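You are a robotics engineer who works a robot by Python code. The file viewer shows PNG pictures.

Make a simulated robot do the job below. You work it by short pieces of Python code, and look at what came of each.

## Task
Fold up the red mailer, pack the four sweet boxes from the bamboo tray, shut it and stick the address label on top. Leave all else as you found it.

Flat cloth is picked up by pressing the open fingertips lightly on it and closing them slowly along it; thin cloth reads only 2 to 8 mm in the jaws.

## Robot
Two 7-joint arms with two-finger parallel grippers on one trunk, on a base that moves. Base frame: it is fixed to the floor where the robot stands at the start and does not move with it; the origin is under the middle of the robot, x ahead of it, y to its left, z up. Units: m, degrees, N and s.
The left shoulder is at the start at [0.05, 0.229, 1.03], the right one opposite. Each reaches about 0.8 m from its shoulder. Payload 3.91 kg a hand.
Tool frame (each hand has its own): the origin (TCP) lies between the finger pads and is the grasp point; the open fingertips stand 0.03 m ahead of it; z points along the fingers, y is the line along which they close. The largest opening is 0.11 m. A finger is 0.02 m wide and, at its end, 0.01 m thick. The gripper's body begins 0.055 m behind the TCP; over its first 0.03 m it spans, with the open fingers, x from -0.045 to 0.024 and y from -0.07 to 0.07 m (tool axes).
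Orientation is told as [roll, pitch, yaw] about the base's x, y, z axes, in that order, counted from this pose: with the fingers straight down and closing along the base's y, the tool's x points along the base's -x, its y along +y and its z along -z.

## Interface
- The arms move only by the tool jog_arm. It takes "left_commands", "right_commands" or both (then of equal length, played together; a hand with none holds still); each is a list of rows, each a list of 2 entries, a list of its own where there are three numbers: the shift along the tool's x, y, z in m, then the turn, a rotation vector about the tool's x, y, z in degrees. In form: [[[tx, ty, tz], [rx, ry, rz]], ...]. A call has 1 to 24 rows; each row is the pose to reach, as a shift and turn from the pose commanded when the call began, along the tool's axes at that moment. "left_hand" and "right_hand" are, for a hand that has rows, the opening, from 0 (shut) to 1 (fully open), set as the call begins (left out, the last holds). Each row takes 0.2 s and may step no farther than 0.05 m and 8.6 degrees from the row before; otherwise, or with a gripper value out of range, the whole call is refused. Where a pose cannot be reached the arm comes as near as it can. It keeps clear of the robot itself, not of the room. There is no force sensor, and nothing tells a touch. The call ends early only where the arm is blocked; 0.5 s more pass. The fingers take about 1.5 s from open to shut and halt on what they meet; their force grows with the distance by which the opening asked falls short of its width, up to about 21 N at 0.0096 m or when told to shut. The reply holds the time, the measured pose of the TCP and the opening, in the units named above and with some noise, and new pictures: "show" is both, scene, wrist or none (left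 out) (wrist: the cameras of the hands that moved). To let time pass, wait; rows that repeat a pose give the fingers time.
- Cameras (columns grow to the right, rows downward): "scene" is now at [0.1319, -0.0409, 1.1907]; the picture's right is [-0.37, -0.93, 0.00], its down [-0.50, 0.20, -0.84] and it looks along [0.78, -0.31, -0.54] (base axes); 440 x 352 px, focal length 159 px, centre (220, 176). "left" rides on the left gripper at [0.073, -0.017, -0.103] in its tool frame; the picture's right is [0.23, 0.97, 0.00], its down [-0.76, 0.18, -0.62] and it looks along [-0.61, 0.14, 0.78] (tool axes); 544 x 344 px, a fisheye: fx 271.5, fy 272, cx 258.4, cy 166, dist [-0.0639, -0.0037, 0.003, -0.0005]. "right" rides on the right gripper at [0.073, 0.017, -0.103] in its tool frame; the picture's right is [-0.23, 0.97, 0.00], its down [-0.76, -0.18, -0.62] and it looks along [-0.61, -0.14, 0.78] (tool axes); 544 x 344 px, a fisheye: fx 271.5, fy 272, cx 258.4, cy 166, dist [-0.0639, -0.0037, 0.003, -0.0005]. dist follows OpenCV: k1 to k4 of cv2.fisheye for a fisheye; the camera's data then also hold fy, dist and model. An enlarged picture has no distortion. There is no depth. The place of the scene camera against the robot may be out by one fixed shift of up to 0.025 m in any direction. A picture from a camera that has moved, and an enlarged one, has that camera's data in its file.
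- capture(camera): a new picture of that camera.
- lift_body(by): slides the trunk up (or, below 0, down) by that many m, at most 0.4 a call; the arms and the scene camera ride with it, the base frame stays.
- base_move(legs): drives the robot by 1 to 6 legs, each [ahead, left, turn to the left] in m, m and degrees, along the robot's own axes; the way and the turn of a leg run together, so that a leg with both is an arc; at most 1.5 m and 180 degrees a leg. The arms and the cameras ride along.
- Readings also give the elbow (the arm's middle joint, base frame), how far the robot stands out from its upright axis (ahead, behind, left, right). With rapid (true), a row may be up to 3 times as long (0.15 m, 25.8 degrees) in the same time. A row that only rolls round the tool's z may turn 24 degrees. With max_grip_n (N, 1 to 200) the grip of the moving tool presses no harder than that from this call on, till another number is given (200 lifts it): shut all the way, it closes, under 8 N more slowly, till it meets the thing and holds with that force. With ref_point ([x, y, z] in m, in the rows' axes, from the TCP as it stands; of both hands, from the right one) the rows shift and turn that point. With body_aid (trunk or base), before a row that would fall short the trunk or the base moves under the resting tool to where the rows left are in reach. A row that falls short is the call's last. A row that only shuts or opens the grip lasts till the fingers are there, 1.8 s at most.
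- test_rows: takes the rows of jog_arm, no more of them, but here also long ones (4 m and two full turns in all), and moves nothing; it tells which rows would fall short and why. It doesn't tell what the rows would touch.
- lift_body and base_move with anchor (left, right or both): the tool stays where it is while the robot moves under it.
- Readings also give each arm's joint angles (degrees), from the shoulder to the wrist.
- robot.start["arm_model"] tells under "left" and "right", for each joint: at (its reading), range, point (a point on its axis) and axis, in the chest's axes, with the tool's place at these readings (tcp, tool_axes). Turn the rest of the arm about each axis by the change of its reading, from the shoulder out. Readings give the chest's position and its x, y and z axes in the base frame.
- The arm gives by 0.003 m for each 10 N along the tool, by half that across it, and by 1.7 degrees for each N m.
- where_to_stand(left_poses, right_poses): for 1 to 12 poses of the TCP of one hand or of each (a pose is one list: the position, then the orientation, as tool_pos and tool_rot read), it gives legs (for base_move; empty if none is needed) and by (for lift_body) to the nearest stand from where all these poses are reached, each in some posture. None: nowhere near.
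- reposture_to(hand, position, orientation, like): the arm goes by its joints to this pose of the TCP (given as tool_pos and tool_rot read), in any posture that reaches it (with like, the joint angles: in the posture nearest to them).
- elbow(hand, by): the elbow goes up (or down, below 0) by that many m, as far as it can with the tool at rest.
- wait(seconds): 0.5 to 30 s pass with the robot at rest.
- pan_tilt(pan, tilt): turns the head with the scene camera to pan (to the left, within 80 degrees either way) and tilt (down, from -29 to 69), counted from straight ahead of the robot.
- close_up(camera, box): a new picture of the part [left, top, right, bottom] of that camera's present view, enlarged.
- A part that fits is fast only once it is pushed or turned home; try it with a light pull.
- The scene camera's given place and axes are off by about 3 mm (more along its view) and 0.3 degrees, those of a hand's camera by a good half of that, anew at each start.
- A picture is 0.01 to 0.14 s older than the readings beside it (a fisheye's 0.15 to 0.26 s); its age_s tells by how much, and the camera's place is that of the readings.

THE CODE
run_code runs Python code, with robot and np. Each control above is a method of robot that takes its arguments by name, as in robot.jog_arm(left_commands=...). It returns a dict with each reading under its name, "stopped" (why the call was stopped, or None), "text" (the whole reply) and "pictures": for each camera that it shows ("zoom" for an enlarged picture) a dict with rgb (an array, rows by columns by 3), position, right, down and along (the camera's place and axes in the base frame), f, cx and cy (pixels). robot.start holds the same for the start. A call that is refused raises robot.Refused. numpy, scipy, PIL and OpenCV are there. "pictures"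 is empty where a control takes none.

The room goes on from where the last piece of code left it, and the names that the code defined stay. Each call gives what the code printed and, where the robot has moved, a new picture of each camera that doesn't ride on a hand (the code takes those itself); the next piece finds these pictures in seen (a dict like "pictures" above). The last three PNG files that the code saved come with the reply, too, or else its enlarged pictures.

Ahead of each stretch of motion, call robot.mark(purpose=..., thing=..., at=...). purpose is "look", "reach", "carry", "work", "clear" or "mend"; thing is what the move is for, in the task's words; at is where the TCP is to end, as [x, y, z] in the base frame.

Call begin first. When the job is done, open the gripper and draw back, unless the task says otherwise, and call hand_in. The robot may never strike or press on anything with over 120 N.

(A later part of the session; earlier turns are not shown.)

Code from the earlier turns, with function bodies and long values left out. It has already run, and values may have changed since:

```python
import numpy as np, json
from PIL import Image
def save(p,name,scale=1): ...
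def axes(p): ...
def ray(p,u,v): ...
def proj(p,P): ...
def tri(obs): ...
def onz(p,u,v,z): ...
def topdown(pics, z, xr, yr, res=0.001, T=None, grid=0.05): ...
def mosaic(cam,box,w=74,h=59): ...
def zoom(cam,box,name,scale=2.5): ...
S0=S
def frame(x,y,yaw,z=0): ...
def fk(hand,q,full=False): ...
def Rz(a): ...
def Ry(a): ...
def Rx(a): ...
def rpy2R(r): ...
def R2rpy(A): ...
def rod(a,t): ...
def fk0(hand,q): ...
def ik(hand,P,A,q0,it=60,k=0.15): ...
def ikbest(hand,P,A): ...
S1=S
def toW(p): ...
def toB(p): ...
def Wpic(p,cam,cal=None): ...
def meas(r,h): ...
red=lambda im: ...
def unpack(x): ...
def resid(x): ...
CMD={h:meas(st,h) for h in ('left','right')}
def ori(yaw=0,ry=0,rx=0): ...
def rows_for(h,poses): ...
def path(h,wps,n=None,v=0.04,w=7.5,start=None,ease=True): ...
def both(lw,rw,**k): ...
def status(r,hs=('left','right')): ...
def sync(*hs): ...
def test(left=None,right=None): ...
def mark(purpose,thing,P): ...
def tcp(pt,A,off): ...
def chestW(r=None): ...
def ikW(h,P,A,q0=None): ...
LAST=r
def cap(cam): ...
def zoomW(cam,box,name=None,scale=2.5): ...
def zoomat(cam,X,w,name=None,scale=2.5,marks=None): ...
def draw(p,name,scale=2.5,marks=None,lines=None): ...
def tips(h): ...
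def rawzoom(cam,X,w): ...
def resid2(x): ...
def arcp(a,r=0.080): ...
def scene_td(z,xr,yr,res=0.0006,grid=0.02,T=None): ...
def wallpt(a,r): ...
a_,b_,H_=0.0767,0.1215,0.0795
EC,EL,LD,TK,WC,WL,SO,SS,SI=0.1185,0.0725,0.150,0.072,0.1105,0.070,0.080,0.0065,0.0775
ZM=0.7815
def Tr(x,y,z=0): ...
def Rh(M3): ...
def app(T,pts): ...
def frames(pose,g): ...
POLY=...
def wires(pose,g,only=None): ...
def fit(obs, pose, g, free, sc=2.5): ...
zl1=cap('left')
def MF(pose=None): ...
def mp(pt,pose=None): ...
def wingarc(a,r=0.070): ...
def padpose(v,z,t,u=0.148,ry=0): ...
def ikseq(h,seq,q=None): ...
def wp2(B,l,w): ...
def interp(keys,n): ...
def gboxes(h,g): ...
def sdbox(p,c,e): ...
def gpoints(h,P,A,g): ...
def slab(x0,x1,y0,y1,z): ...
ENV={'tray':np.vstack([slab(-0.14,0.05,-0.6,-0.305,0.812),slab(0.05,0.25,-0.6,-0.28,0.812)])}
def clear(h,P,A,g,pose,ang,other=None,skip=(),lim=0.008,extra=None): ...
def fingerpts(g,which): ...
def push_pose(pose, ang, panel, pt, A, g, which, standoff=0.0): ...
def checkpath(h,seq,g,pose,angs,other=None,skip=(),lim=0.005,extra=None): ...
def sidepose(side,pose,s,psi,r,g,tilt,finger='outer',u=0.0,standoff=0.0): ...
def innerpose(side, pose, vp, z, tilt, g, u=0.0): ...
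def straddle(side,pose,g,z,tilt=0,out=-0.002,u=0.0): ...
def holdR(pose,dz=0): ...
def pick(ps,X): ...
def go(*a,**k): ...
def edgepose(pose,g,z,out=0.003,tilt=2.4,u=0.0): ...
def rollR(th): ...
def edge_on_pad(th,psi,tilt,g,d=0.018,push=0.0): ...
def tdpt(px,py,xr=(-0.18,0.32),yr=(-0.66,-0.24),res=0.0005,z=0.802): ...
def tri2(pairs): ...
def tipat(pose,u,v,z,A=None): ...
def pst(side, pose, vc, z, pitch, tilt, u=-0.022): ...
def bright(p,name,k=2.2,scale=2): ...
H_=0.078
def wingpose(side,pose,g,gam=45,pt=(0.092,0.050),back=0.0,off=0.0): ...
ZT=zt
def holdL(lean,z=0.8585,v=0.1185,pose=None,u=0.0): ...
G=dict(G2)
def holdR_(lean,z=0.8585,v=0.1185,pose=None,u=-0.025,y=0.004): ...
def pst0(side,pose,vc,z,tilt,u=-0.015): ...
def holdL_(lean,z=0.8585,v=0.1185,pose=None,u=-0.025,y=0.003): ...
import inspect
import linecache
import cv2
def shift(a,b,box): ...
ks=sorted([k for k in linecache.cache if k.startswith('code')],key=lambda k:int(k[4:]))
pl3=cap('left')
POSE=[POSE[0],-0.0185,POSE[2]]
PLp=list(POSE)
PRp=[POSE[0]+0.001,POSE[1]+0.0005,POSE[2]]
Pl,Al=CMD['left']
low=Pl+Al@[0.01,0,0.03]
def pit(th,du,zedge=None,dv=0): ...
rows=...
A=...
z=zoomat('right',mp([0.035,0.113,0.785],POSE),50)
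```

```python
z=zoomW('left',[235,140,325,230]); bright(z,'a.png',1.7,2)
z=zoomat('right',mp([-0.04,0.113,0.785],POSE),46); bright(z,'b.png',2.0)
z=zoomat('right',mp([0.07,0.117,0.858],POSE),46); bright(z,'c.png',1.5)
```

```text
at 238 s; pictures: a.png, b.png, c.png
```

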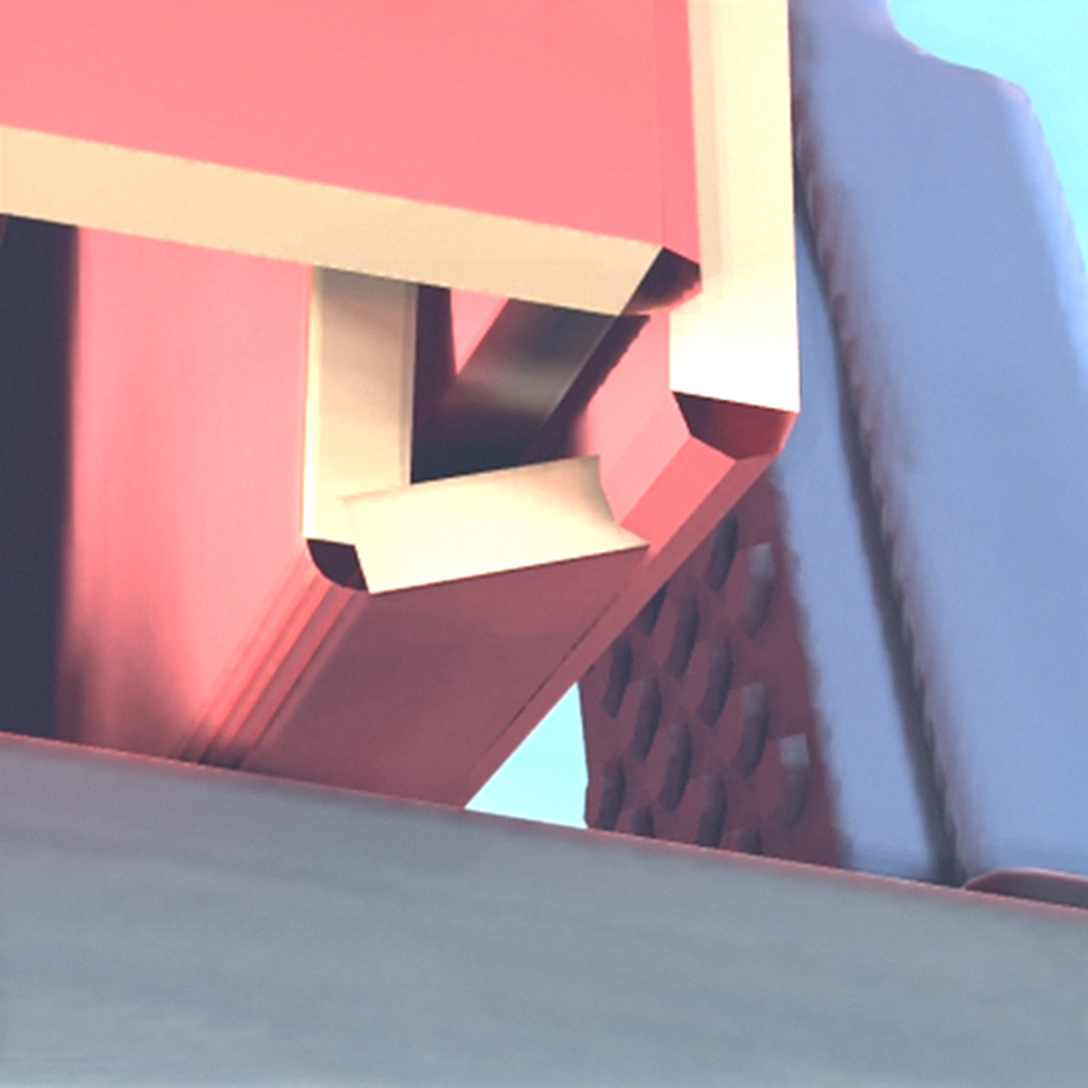

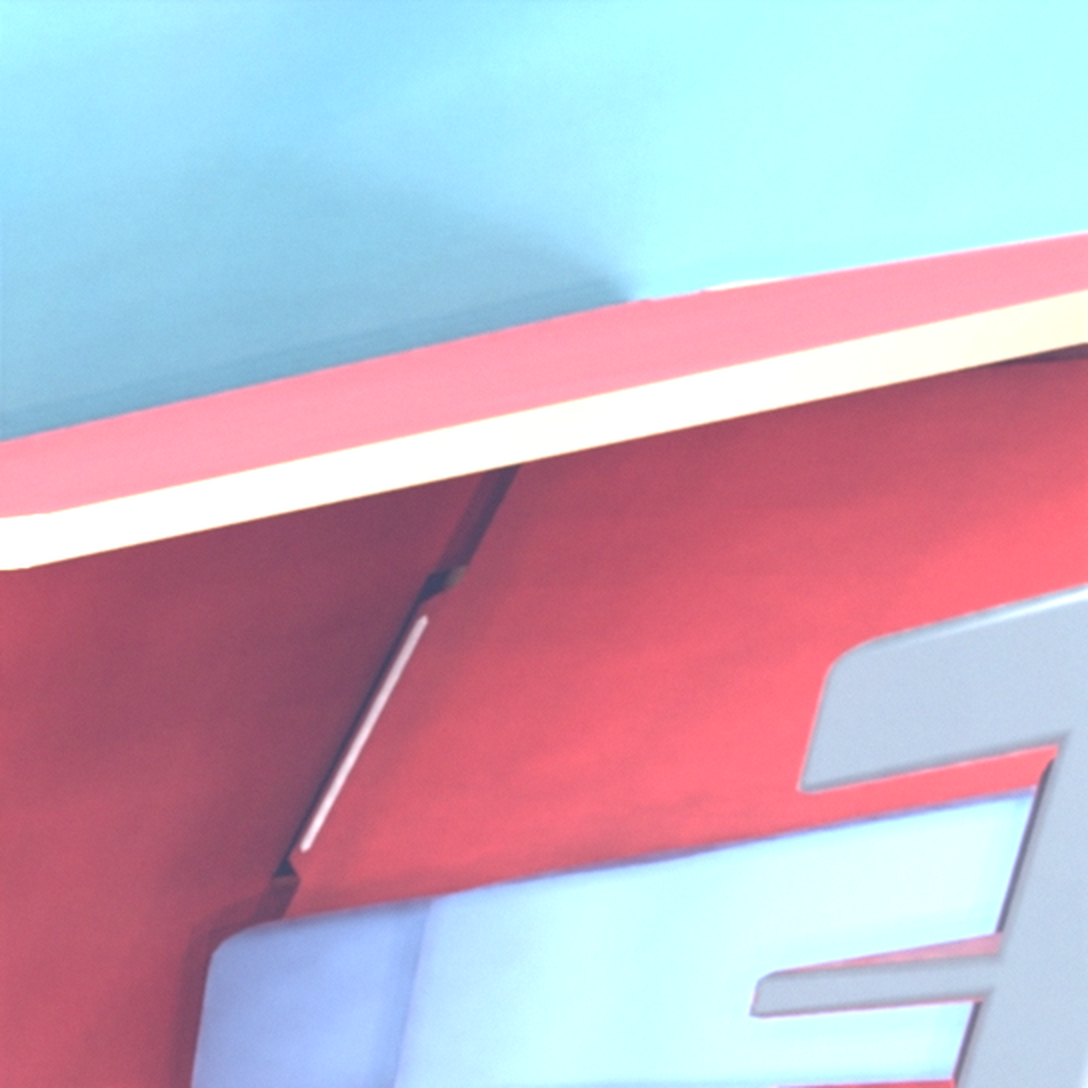

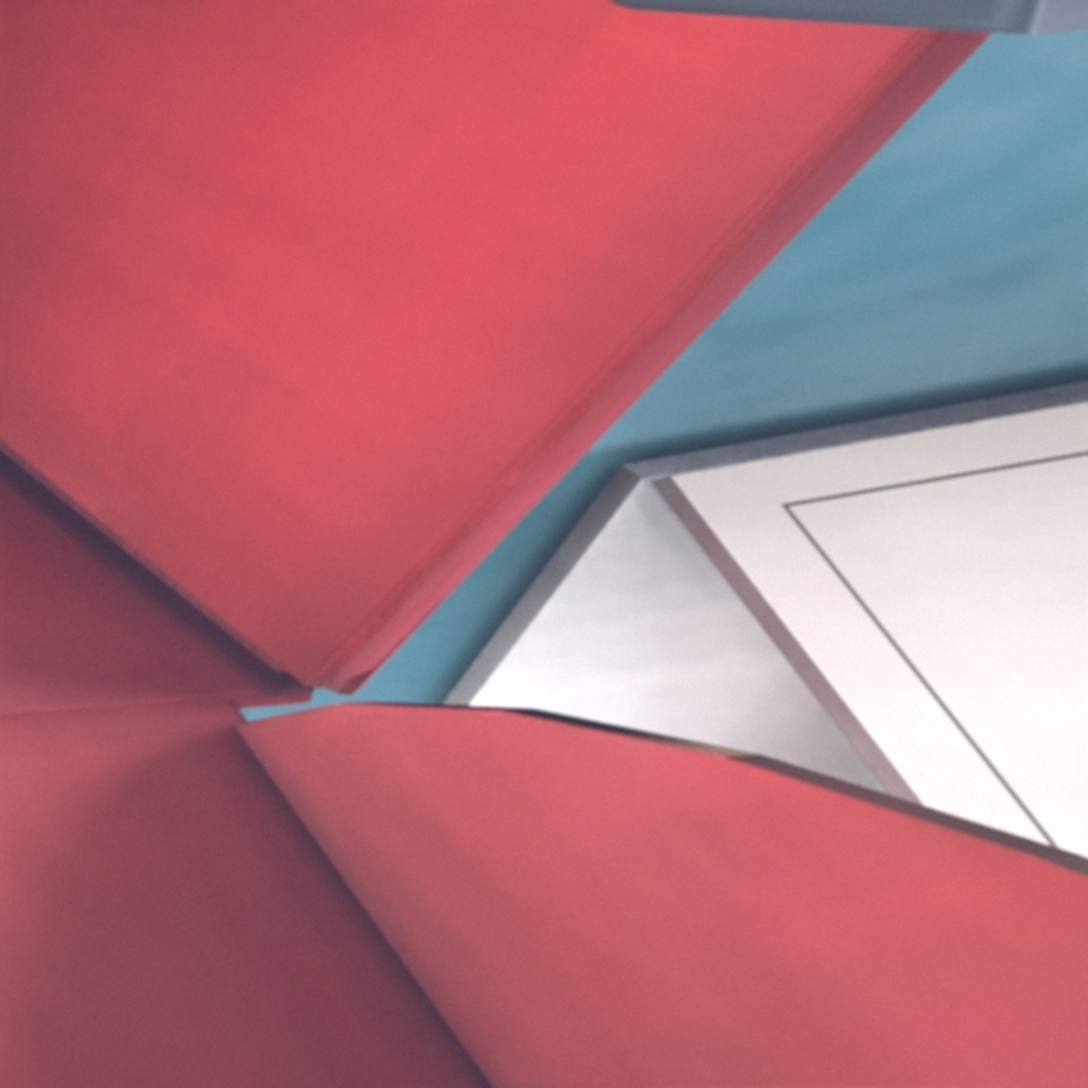

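```python
names=[(k,v['rgb'].shape,np.round(v['pos'] if 'pos' in v else v.get('position'),2)) for k,v in globals().items() if isinstance(v,dict) and 'rgb' in v]
for n in names: print(n)
print(POLY); print(a_,b_,H_,SO,SS,EC,WC,LD,ZM)
```

```text
('L', (344, 544, 3), array([ 0.41, -0.03,  1.12]))
('R', (344, 544, 3), array([ 0.28, -0.43,  1.13]))
('S', (352, 440, 3), array([ 0.37, -0.46,  1.26]))
('Z', (352, 440, 3), array([ 0.13, -0.04,  1.19]))
('za', (544, 544, 3), array([-0.16, -0.1 ,  1.02]))
('zb', (544, 544, 3), array([-0.16,  0.08,  0.99]))
('zc', (544, 544, 3), array([-0.16, -0.11,  1.02]))
('S0', (352, 440, 3), array([ 0.13, -0.04,  1.19]))
('L0', (344, 544, 3), array([ 0.41, -0.03,  1.12]))
('R0', (344, 544, 3), array([ 0.28, -0.43,  1.13]))
('p', (352, 440, 3), array([-0.34, -0.01,  1.26]))
('S1', (352, 440, 3), array([ 0.37, -0.46,  1.26]))
('L1', (344, 544, 3), array([ 0.61, -0.59,  1.2 ]))
('R1', (344, 544, 3), array([ 0.34, -0.92,  1.21]))
('z1', (352, 440, 3), array([ 0.37, -0.46,  1.26]))
('z2', (544, 544, 3), array([-0.18, -0.11,  0.99]))
('z3', (352, 440, 3), array([-0.34, -0.01,  1.26]))
('zz', (544, 544, 3), array([-0.16,  0.08,  0.99]))
('ps', (352, 440, 3), array([-0.34, -0.01,  1.25]))
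('ZT', (352, 440, 3), array([-0.34, -0.01,  1.26]))
('q', (544, 544, 3), array([-0.  ,  0.33,  0.96]))
('L2', (344, 544, 3), array([ 0.74, -0.45,  0.92]))
('R2', (344, 544, 3), array([ 0.49, -0.64,  0.92]))
('S2', (352, 440, 3), array([ 0.37, -0.46,  1.27]))
('zs1', (352, 440, 3), array([-0.34, -0.01,  1.26]))
('zl1', (344, 544, 3), array([0.  , 0.15, 0.92]))
('zr1', (344, 544, 3), array([-0.02, -0.1 ,  0.98]))
('zs2', (352, 440, 3), array([-0.34, -0.01,  1.25]))
('zs', (352, 440, 3), array([-0.34, -0.01,  1.25]))
('zr', (544, 544, 3), array([-0.17, -0.12,  0.93]))
('zq', (544, 544, 3), array([ 0.07, -0.12,  0.92]))
('zw', (544, 544, 3), array([ 0.06, -0.2 ,  0.91]))
('zl', (544, 544, 3), array([-0.18,  0.07,  0.99]))
('pl', (344, 544, 3), array([-0.17,  0.08,  0.92]))
('z', (544, 544, 3), array([-0.18, -0.11,  0.99]))
('z3w', (352, 440, 3), array([-1.17,  0.15,  1.25]))
('z4', (352, 440, 3), array([-0.34, -0.01,  1.26]))
('cl', (344, 544, 3), array([-0.21,  0.31,  0.86]))
('cs', (352, 440, 3), array([-0.34, -0.01,  1.26]))
('z1_', (352, 440, 3), array([-0.34, -0.01,  1.26]))
('z2_', (352, 440, 3), array([-0.34, -0.01,  1.26]))
('zl2', (544, 544, 3), array([-0.16,  0.22,  0.91]))
('zt', (352, 440, 3), array([-0.34, -0.01,  1.26]))
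('f0', (352, 440, 3), array([-0.34, -0.01,  1.25]))
('fl', (344, 544, 3), array([-0.18,  0.07,  0.99]))
('fr', (344, 544, 3), array([-0.13, -0.11,  0.95]))
('pr', (344, 544, 3), array([-0.18, -0.11,  0.99]))
('z1b', (544, 544, 3), array([-0.18,  0.07,  0.99]))
('z2b', (544, 544, 3), array([-0.18, -0.11,  1.  ]))
('pr2', (344, 544, 3), array([-0.18, -0.11,  0.99]))
('ps2', (352, 440, 3), array([-0.34, -0.01,  1.25]))
('pl2', (344, 544, 3), array([-0.17,  0.08,  0.92]))
('pr3', (344, 544, 3), array([-0.18, -0.11,  0.99]))
('pl3', (344, 544, 3), array([-0.17,  0.08,  0.92]))
{'base': [(-0.0767, -0.1215), (0.0767, -0.1215), (0.0767, 0.1215), (-0.0767, 0.1215)], 'F': [(0, -0.1185), (-0.0795, -0.1185), (-0.0795, 0.1185), (0, 0.1185)], 'B': [(0, -0.1185), (0.0795, -0.1185), (0.0795, 0.1185), (0, 0.1185)], 'lid': [(0, -0.1105), (0.15, -0.1105), (0.15, 0.1105), (0, 0.1105)], 'tuck': [(0, -0.1055), (0.052, -0.1055), (0.066, -0.0995), (0.072, -0.0855), (0.072, 0.0855), (0.066, 0.0995), (0.052, 0.1055), (0, 0.1055)], 'eFL': [(-0.003, 0), (-0.003, 0.069), (-0.007, 0.0725), (-0.0615, 0.0725), (-0.0742, 0.047), (-0.0775, 0)], 'eBL': [(0.003, 0), (0.003, 0.069), (0.007, 0.0725), (0.0615, 0.0725), (0.0742, 0.047), (0.0775, 0)], 'wL': [(0.002, 0), (0.004, 0.012), (0.012, 0.027), (0.025, 0.041), (0.042, 0.055), (0.065, 0.07), (0.118, 0.07), (0.142, 0)], 'sL': [(-0.0785, 0), (-0.0785, 0.08), (0.0785, 0.08), (0.0785, 0)], 'tL': [(-0.074, 0), (-0.074, 0.0065), (0.074, 0.0065), (0.074, 0)], 'iL': [(-0.074, 0), (-0.071, 0.0775), (0.071, 0.0775), (0.074, 0)], 'eFR': [(-0.003, 0), (-0.003, -0.069), (-0.007, -0.0725), (-0.0615, -0.0725), (-0.0742, -0.047), (-0.0775, 0)], 'eBR': [(0.003, 0), (0.003, -0.069), (0.007, -0.0725), (0.0615, -0.0725), (0.0742, -0.047), (0.0775, 0)], 'wR': [(0.002, 0), (0.004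, -0.012), (0.012, -0.027), (0.025, -0.041), (0.042, -0.055), (0.065, -0.07), (0.118, -0.07), (0.142, 0)], 'sR': [(-0.0785, 0), (-0.0785, -0.08), (0.0785, -0.08), (0.0785, 0)], 'tR': [(-0.074, 0), (-0.074, -0.0065), (0.074, -0.0065), (0.074, 0)], 'iR': [(-0.074, 0), (-0.071, -0.0775), (0.071, -0.0775), (0.074, 0)]}
0.0767 0.1215 0.078 0.08 0.0065 0.1185 0.1105 0.15 0.7815
at 238 s; pictures: none, as the robot has not moved
```

```python
ims=[]
for n in ('zq','zw','zl2','zr','zl1','fr'):
    p=globals()[n]; im=np.clip(p['rgb']*1.5,0,255).astype(np.uint8); im=cv2.resize(im,(544,int(544*im.shape[0]/im.shape[1])))
    im=np.pad(im,((0,544-im.shape[0]),(0,0),(0,0))); ims.append(im)
Image.fromarray(np.vstack([np.hstack(ims[:3]),np.hstack(ims[3:])])).save('a.png')
z=zoomat('right',mp([0.028,0.113,0.784],POSE),16); bright(z,'b.png',2.4)
ZQ=z
```

```text
at 238 s; pictures: a.png, b.png
```

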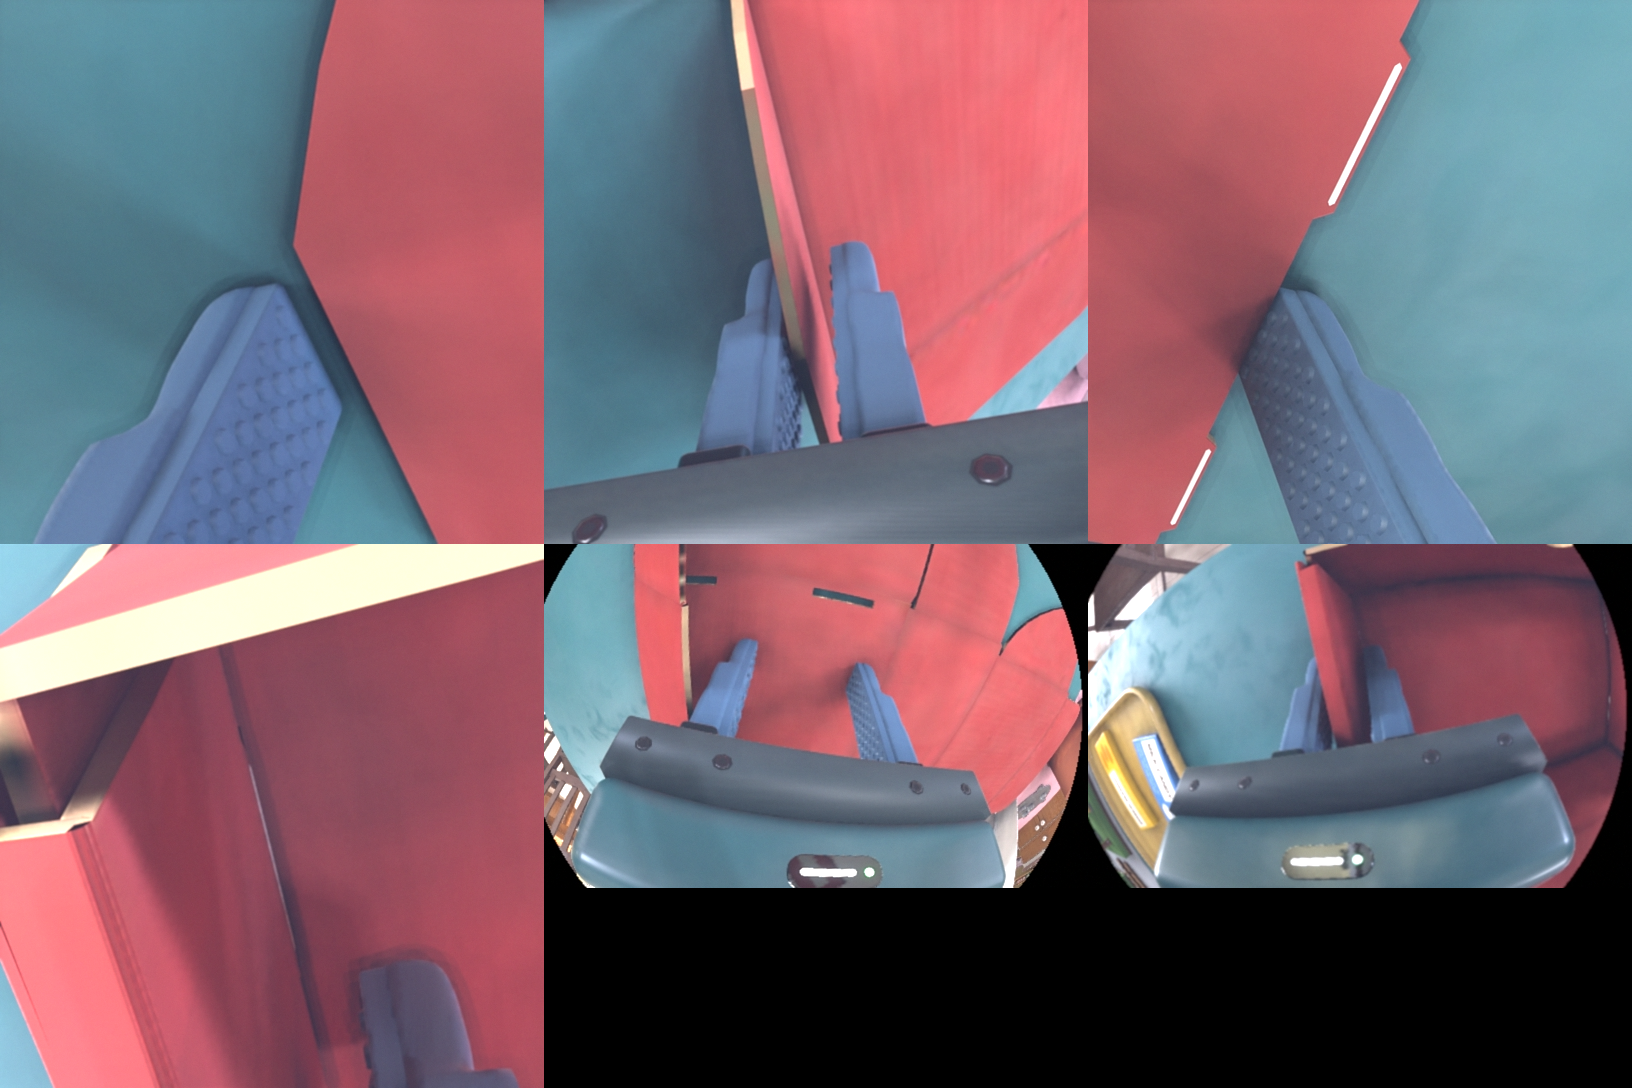

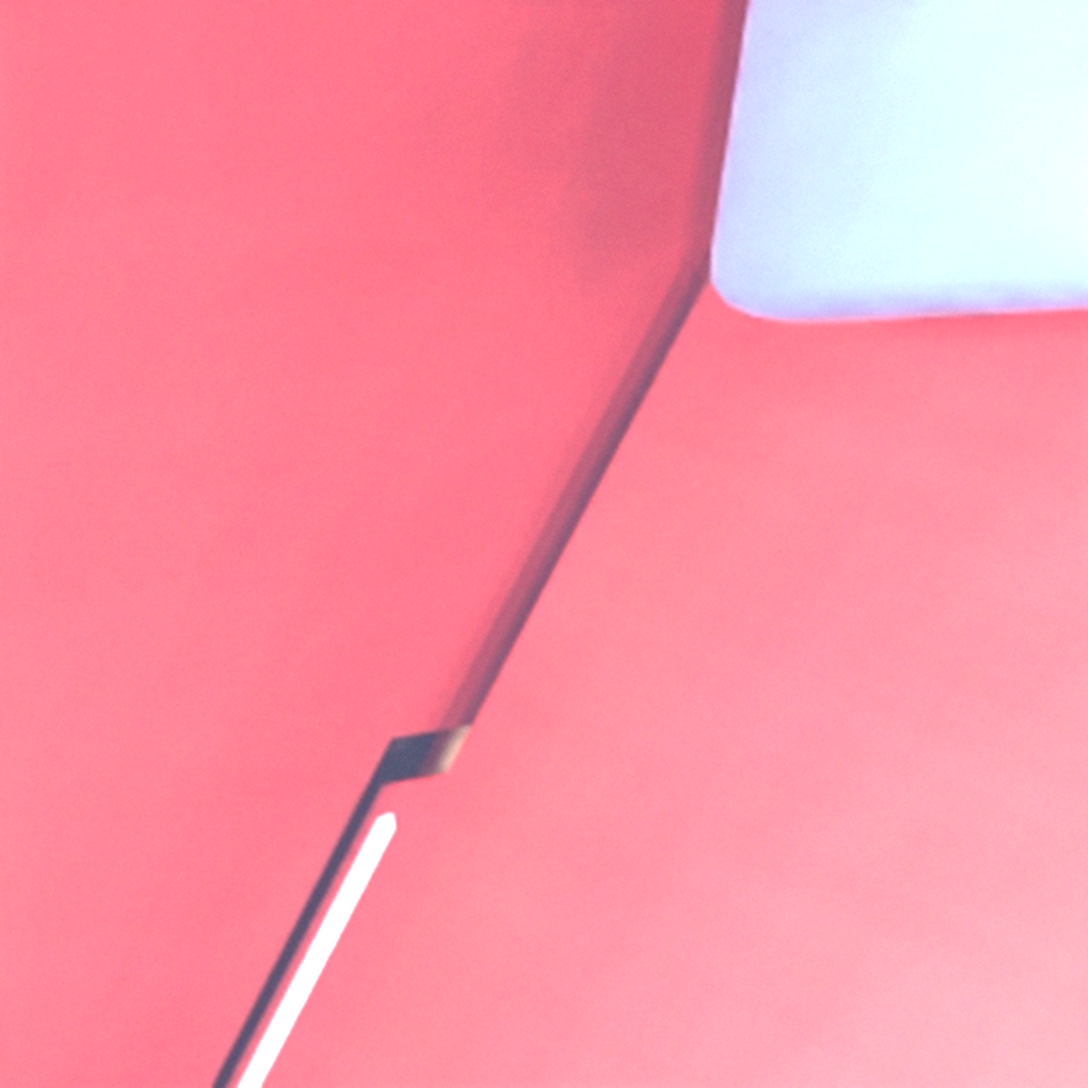

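```python
im=Image.fromarray(np.clip(zl1['rgb']*1.5,0,255).astype(np.uint8)).crop((255,30,345,75)).resize((1080,540),Image.BICUBIC); im.save('a.png')
for uv in ((392,738),(440,731),(472,725),(383,783),(447,772),(372,778),(360,800),(375,800)):
    print(uv,(np.linalg.inv(MF(PRp))@np.r_[onz(ZQ,uv[0]/2,uv[1]/2,0.7828),1]).round(4))
print(ZQ['pos'] if 'pos' in ZQ else ZQ['position'])
```

```text
(392, 738) [0.0372 0.1107 0.7828 1.    ]
(440, 731) [0.0373 0.1129 0.7828 1.    ]
(472, 725) [0.0372 0.1143 0.7828 1.    ]
(383, 783) [0.0398 0.1113 0.7828 1.    ]
(447, 772) [0.0398 0.1142 0.7828 1.    ]
(372, 778) [0.0394 0.1106 0.7828 1.    ]
(360, 800) [0.0406 0.1106 0.7828 1.    ]
(375, 800) [0.0408 0.1113 0.7828 1.    ]
[-0.1829 -0.1053  0.994 ]
at 238 s; pictures: a.png
```

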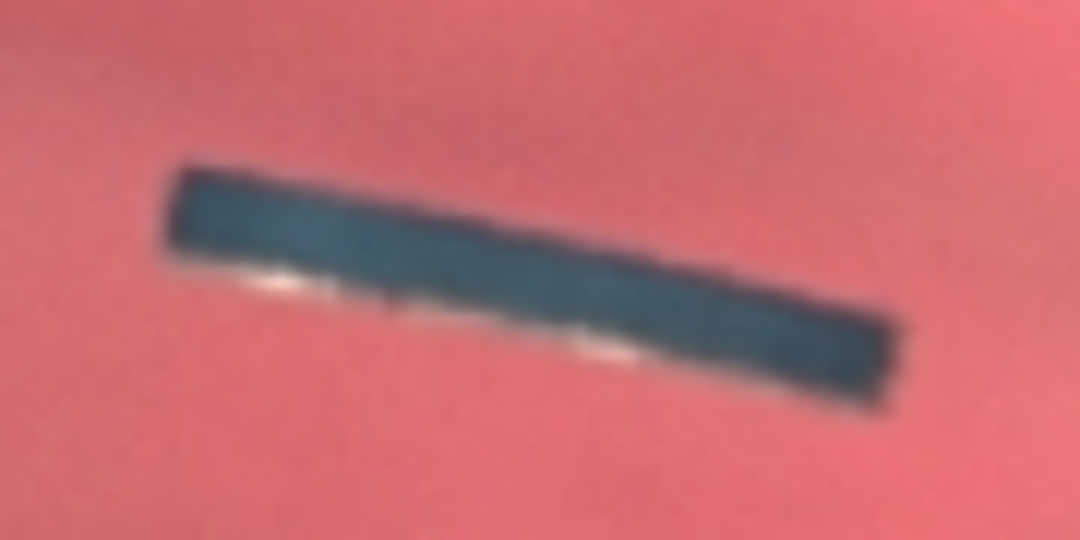

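```python
c=[onz(zl1,255+u/12,30+v/12,0.7828) for u,v in ((178,163),(902,322),(880,418),(160,262))]
print(np.round(c,4)); print([round(np.linalg.norm(c[i]-c[(i+1)%4])*1000,1) for i in range(4)])
```

```text
[[0.0153 0.1225 0.7828]
 [0.0469 0.1243 0.7828]
 [0.0474 0.1198 0.7828]
 [0.0157 0.118  0.7828]]
[np.float64(31.7), np.float64(4.6), np.float64(31.8), np.float64(4.5)]
at 238 s; pictures: none, as the robot has not moved
```

```python
Pc,Ac=CMD['left']
go(left=[(Pc+[0,0,-0.002],Ac),(Pc+[0,0,-0.0045],Ac)])
z=zoomW('left',[235,140,325,230]); bright(z,'a.png',1.7,2)
z=zoomat('right',mp([0.028,0.113,0.784],POSE),16); bright(z,'b.png',2.4)
```

```text
left: P=[-0.0928  0.1089  0.8196] err_mm=[-0.2  0.1  7.7] rot_err=[-0.6  0.4 -0.5] gap=0.0244 q=[87.4, 34.4, -113.3, 125.6, 51.2, -75.9, 99.7]
at 239 s; pictures: scene, a.png, b.png
```

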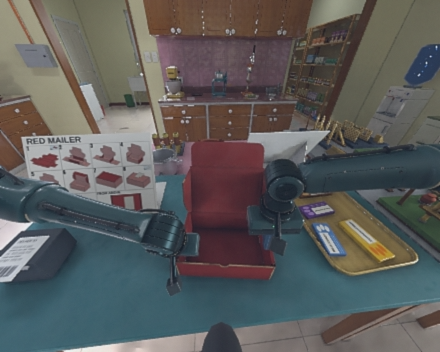

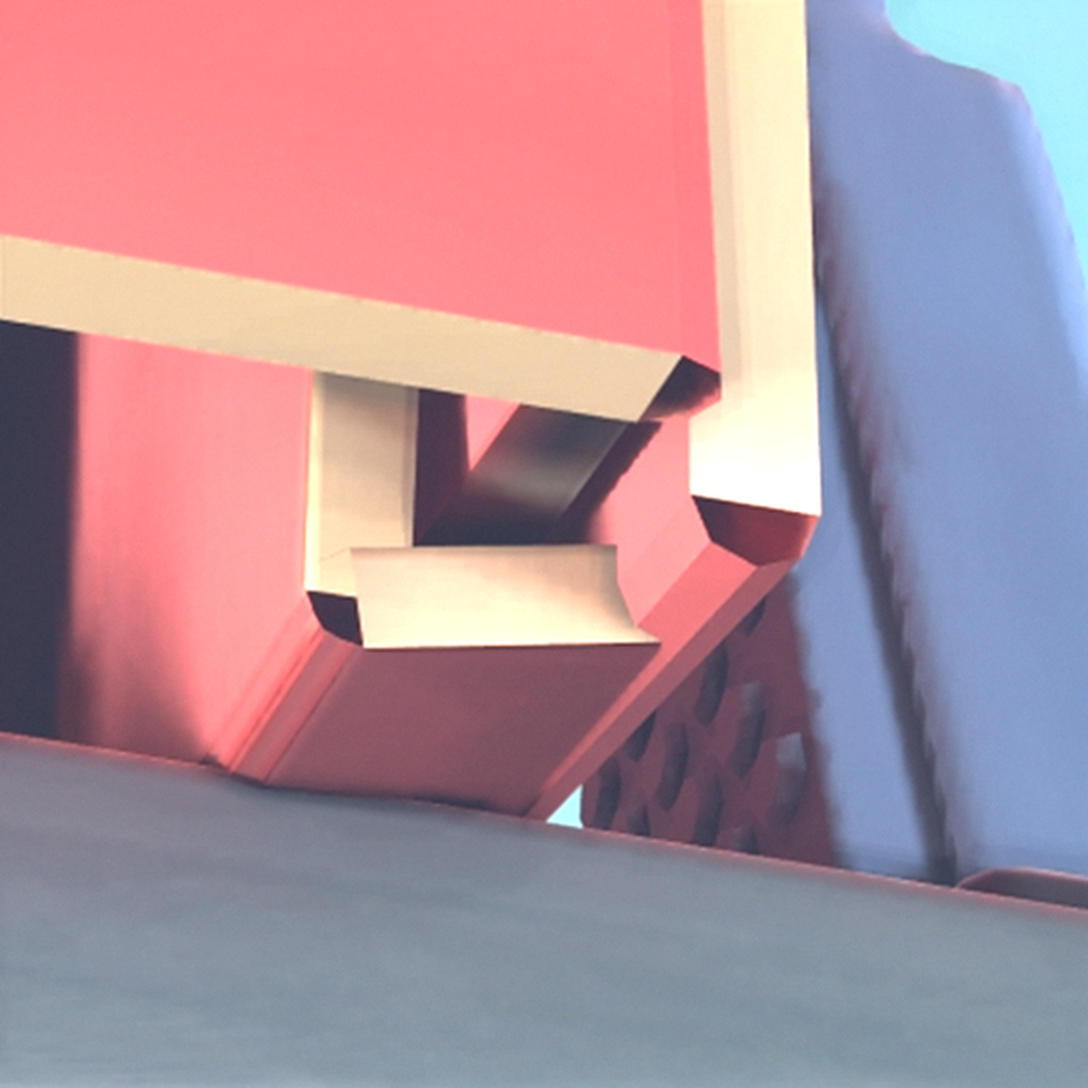

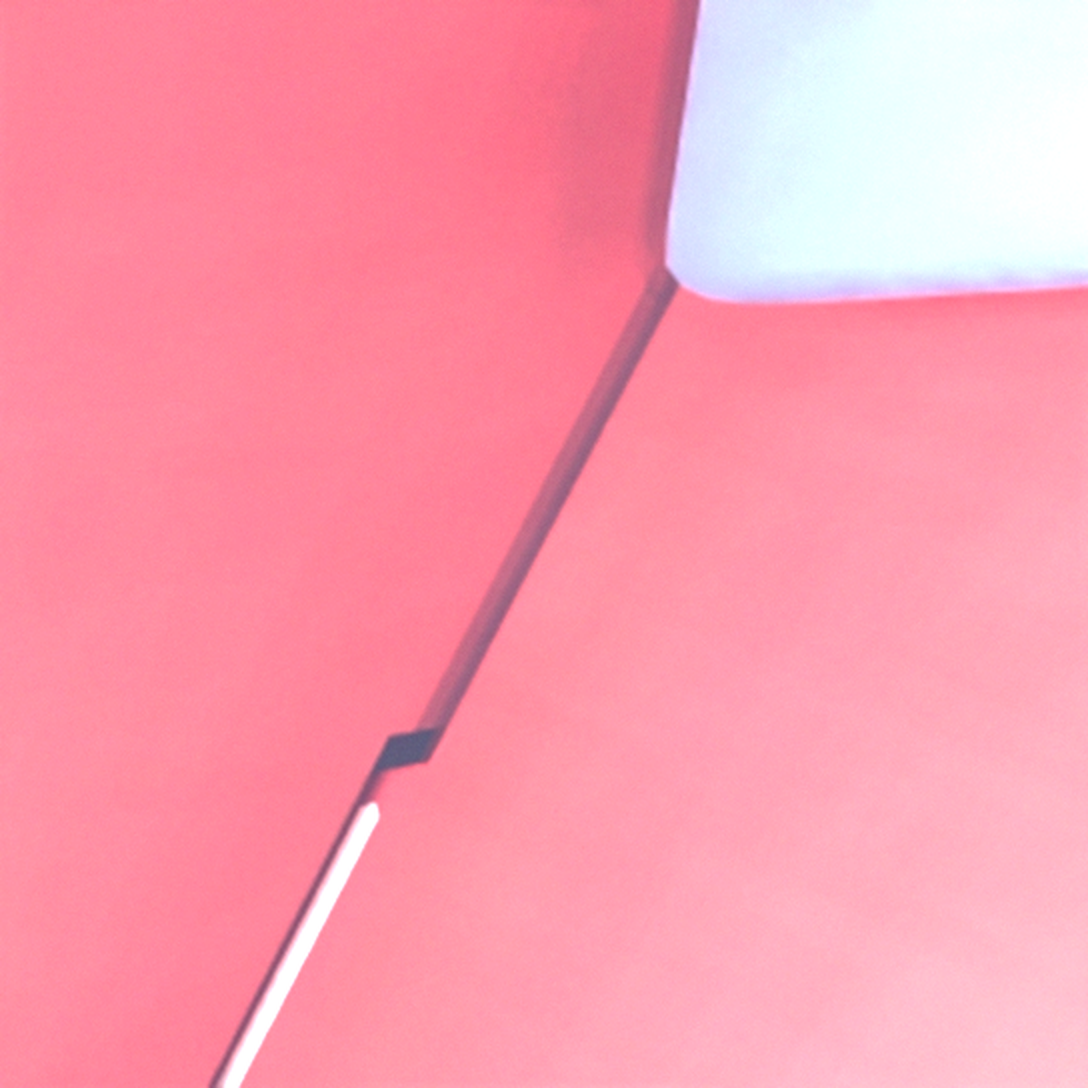

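```python
Pc,Ac=CMD['left']
go(left=[(Pc+[0,0,-0.002],Ac),(Pc+[0,0,-0.0035],Ac)])
z=zoomW('left',[235,140,325,230]); bright(z,'a.png',1.7,2)
z=zoomat('right',mp([0.028,0.113,0.784],POSE),16); bright(z,'b.png',2.4)
```

```text
left: P=[-0.0938  0.1078  0.8176] err_mm=[-1.2 -1.   9.2] rot_err=[-0.5  0.9 -0.3] gap=0.024 q=[87.3, 34.3, -113.2, 125.3, 51.7, -75.7, 99.3]
at 240 s; pictures: scene, a.png, b.png
```

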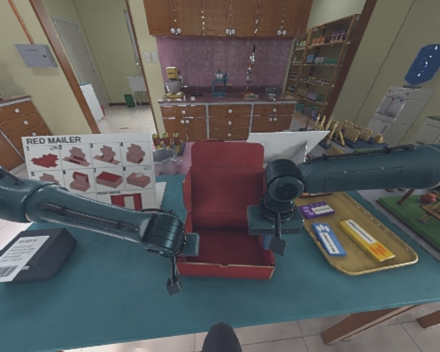

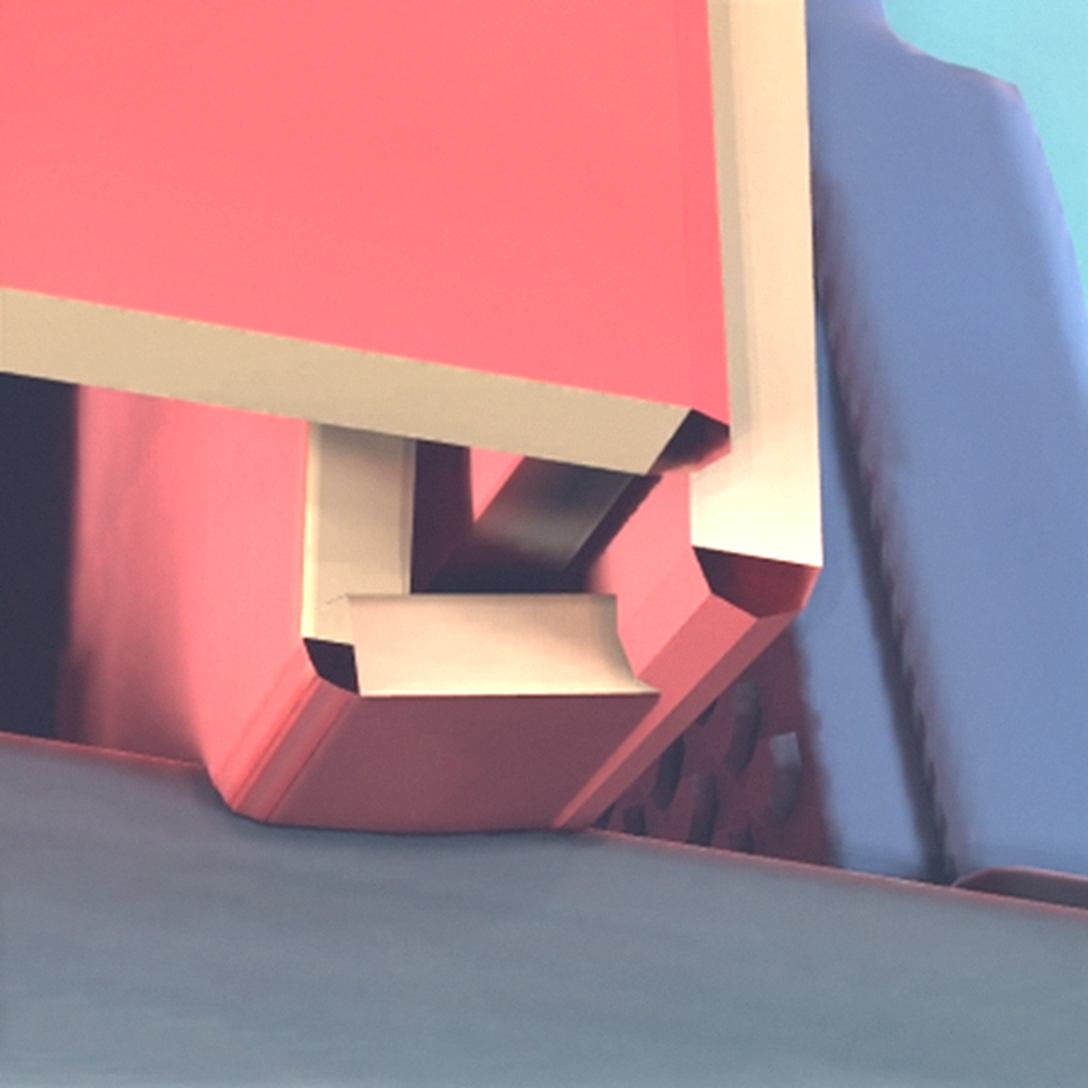

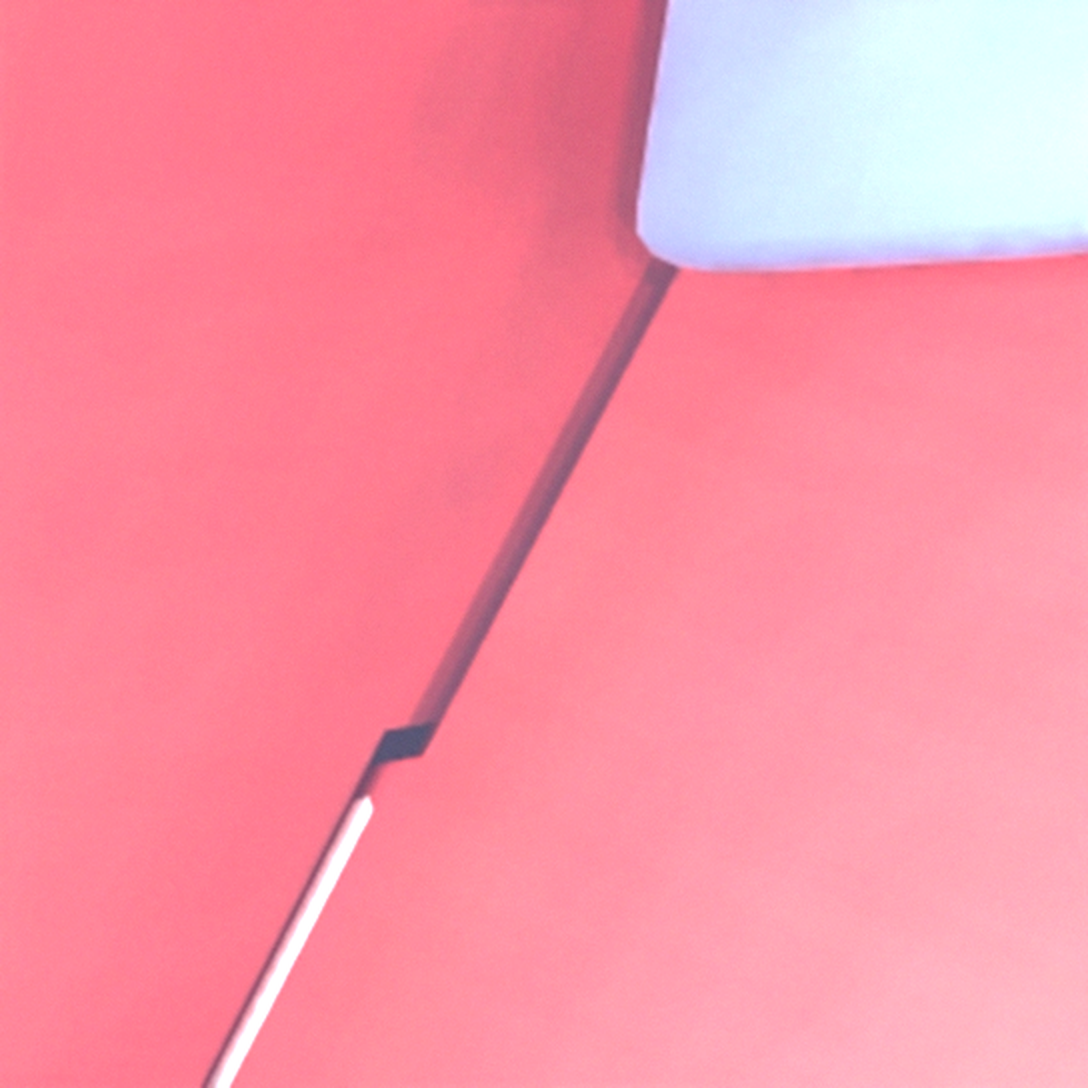

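```python
zt2=zoomat('scene',[0.04,-0.42,0.79],150)
SW={'yellow':dict(c=(-0.040,-0.470),L=0.140,W=0.058,yaw=14),'blue':dict(c=(-0.040,-0.354),L=0.110,W=0.051,yaw=0),'purple':dict(c=(0.081,-0.376),L=0.119,W=0.054,yaw=104),'brown':dict(c=(0.185,-0.415),L=0.150,W=0.047,yaw=98)}
def rect(s,z=0.794):
    R=Rz(s['yaw']); return [np.r_[s['c'],z]+R@[a*s['L']/2,b*s['W']/2,0] for a,b in ((1,1),(1,-1),(-1,-1),(-1,1),(1,1))]
draw(ZT,'a.png',2.5,lines=[rect(s) for s in SW.values()])
draw(zt2,'b.png',2.5,lines=[rect(s) for s in SW.values()])
print({k:(v.min(0).round(3),v.max(0).round(3)) for k,v in ENV.items()})
print(LAST['text'])
for n,s in SW.items():
    for dy in (0,-180):
        y=s['yaw']+dy
        print(n,y,ikseq('right',[(np.r_[s['c'],0.89],ori(y*0.5)),(np.r_[s['c'],0.815],ori(y))])[-1])
for y in (90,-90): print('box',y,ikseq('right',[(np.array([-0.085,-0.025,0.9]),ori(y*0.5)),(np.array([-0.085,-0.025,0.815]),ori(y))])[-1])
```

```text
{'tray': (array([-0.14 , -0.6  ,  0.812]), array([ 0.242, -0.288,  0.812])), 'card': (array([0.026, 0.229, 0.78 ]), array([0.153, 0.653, 1.076])), 'disp': (array([-0.19 ,  0.445,  0.83 ]), array([-0.046,  0.573,  0.862]))}
time_s: 239.6
left_tool_pos: [0.6361, -0.4531, 0.8176]
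left_tool_rot: [2.1, -21.1, -23.5]
left_finger_gap: 0.024
left_joint angles: [87.3, 34.3, -113.2, 125.3, 51.7, -75.7, 99.3]
left_elbow: [0.6812, -0.171, 1.0942]
right_tool_pos: [0.5363, -0.6631, 0.8897]
right_tool_rot: [-2.7, -0.5, -22.7]
right_finger_gap: 0.0
right_joint angles: [98.1, 36.8, -106.1, 120.1, 89.1, -79.6, 83.0]
right_elbow: [0.3747, -0.8979, 1.1457]
left joints allow a turn about the tool's z of: [290.0, -150.0]
trunk travel left (down, up): [-0.336, 0.167]
robot x, y, heading: [0.2419, -0.4147, -22.2]
stands out: [0.412, 0.295, 0.456, 0.464]
chest position: [0.2401, -0.4122, 1.1156]
chest axes: [[0.9265, -0.3764, 0.0016], [0.3764, 0.9265, -0.0001], [-0.0014, 0.0007, 1.0]]
head pan, tilt: [0.0, 36.0]
yellow 14 (array([ 66.,  73., -81.,  88.,  84., -77.,   0.]), np.float64(0.0), 38)
yellow -166 (array([ 59.,  73., -71.,  88.,  82., -79., 172.]), np.float64(28.5), 0)
blue 0 (array([ 70.,  66., -85., 101.,  79., -79.,  35.]), np.float64(0.0), 36)
blue -180 (array([ 33.,  55., -34., 101.,  63., -99., 172.]), np.float64(126.6), 0)
purple 104 (array([ 74.,  47., -84.,  64.,  83., -81., -87.]), np.float64(0.0), 34)
purple -76 (array([ 74.,  47., -83.,  64.,  82., -81.,  93.]), np.float64(0.0), 34)
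brown 98 (array([  79.,   19.,  -85.,    5.,   88.,  -78., -112.]), np.float64(30.6), 3)
brown -82 (array([ 78.,  26., -86.,  20.,  88., -78.,  75.]), np.float64(34.7), 18)
box 90 (array([ 80.,  19., -99., 102.,  78., -80.,  -6.]), np.float64(0.0), 35)
box -90 (array([ 64.,  19., -81., 102.,  66., -95., 170.]), np.float64(0.0), 2)
at 240 s; pictures: a.png, b.png
```

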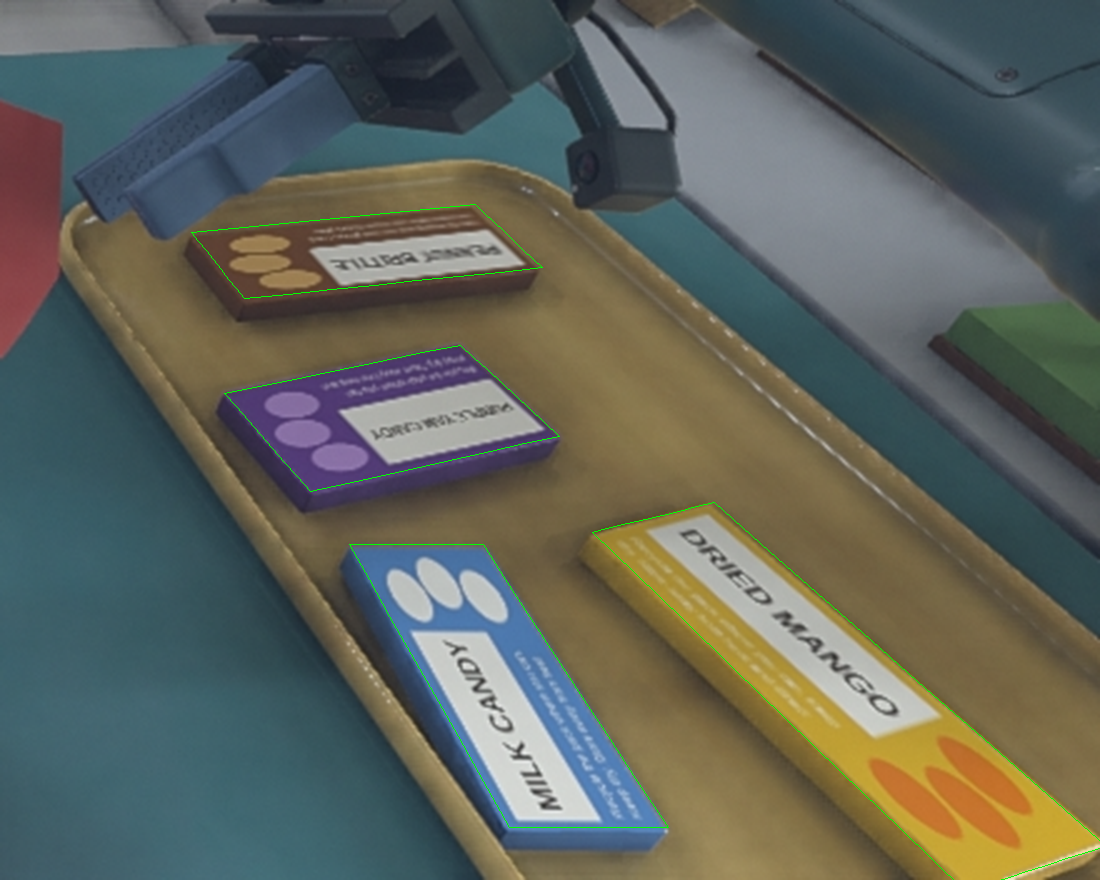

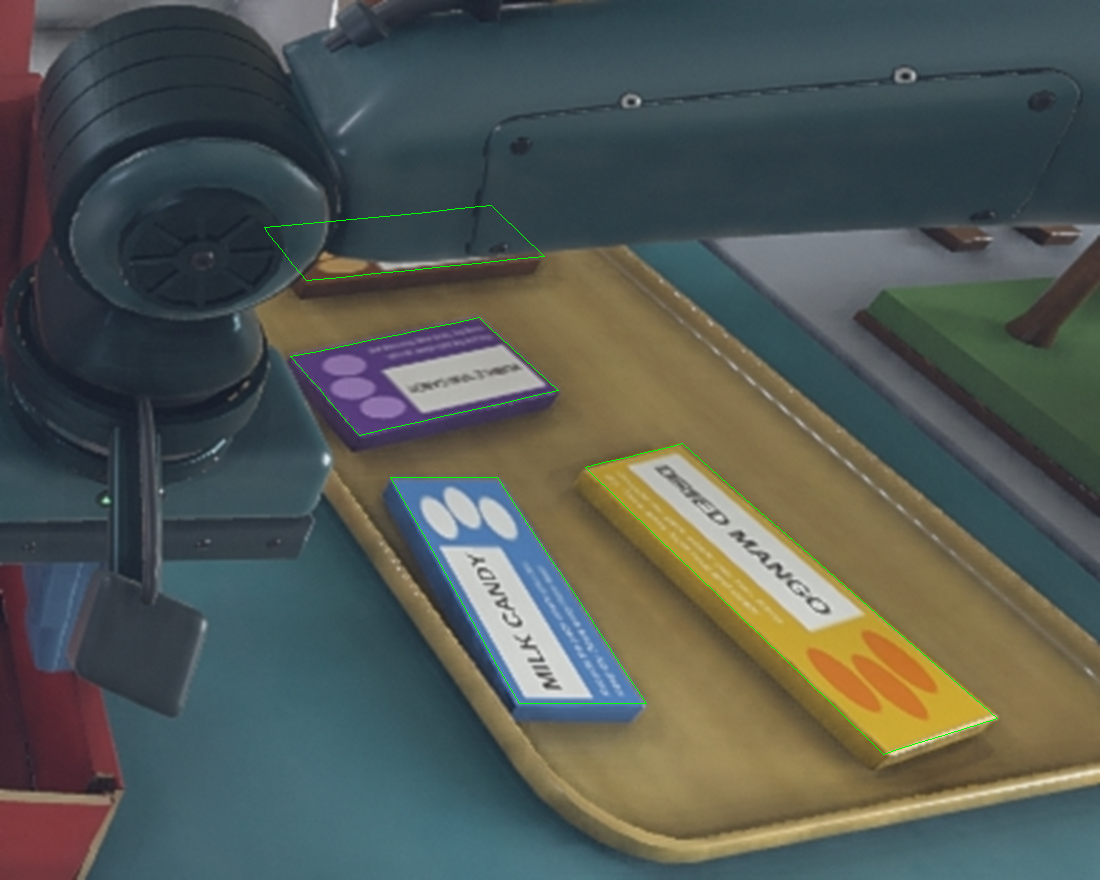

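```python
Image.fromarray(np.hstack([S0['rgb'],S1['rgb']])).resize((1760,704),Image.LANCZOS).save('a.png')
draw(cap('scene'),'b.png',3)
```

```text
at 240 s; pictures: a.png, b.png
```

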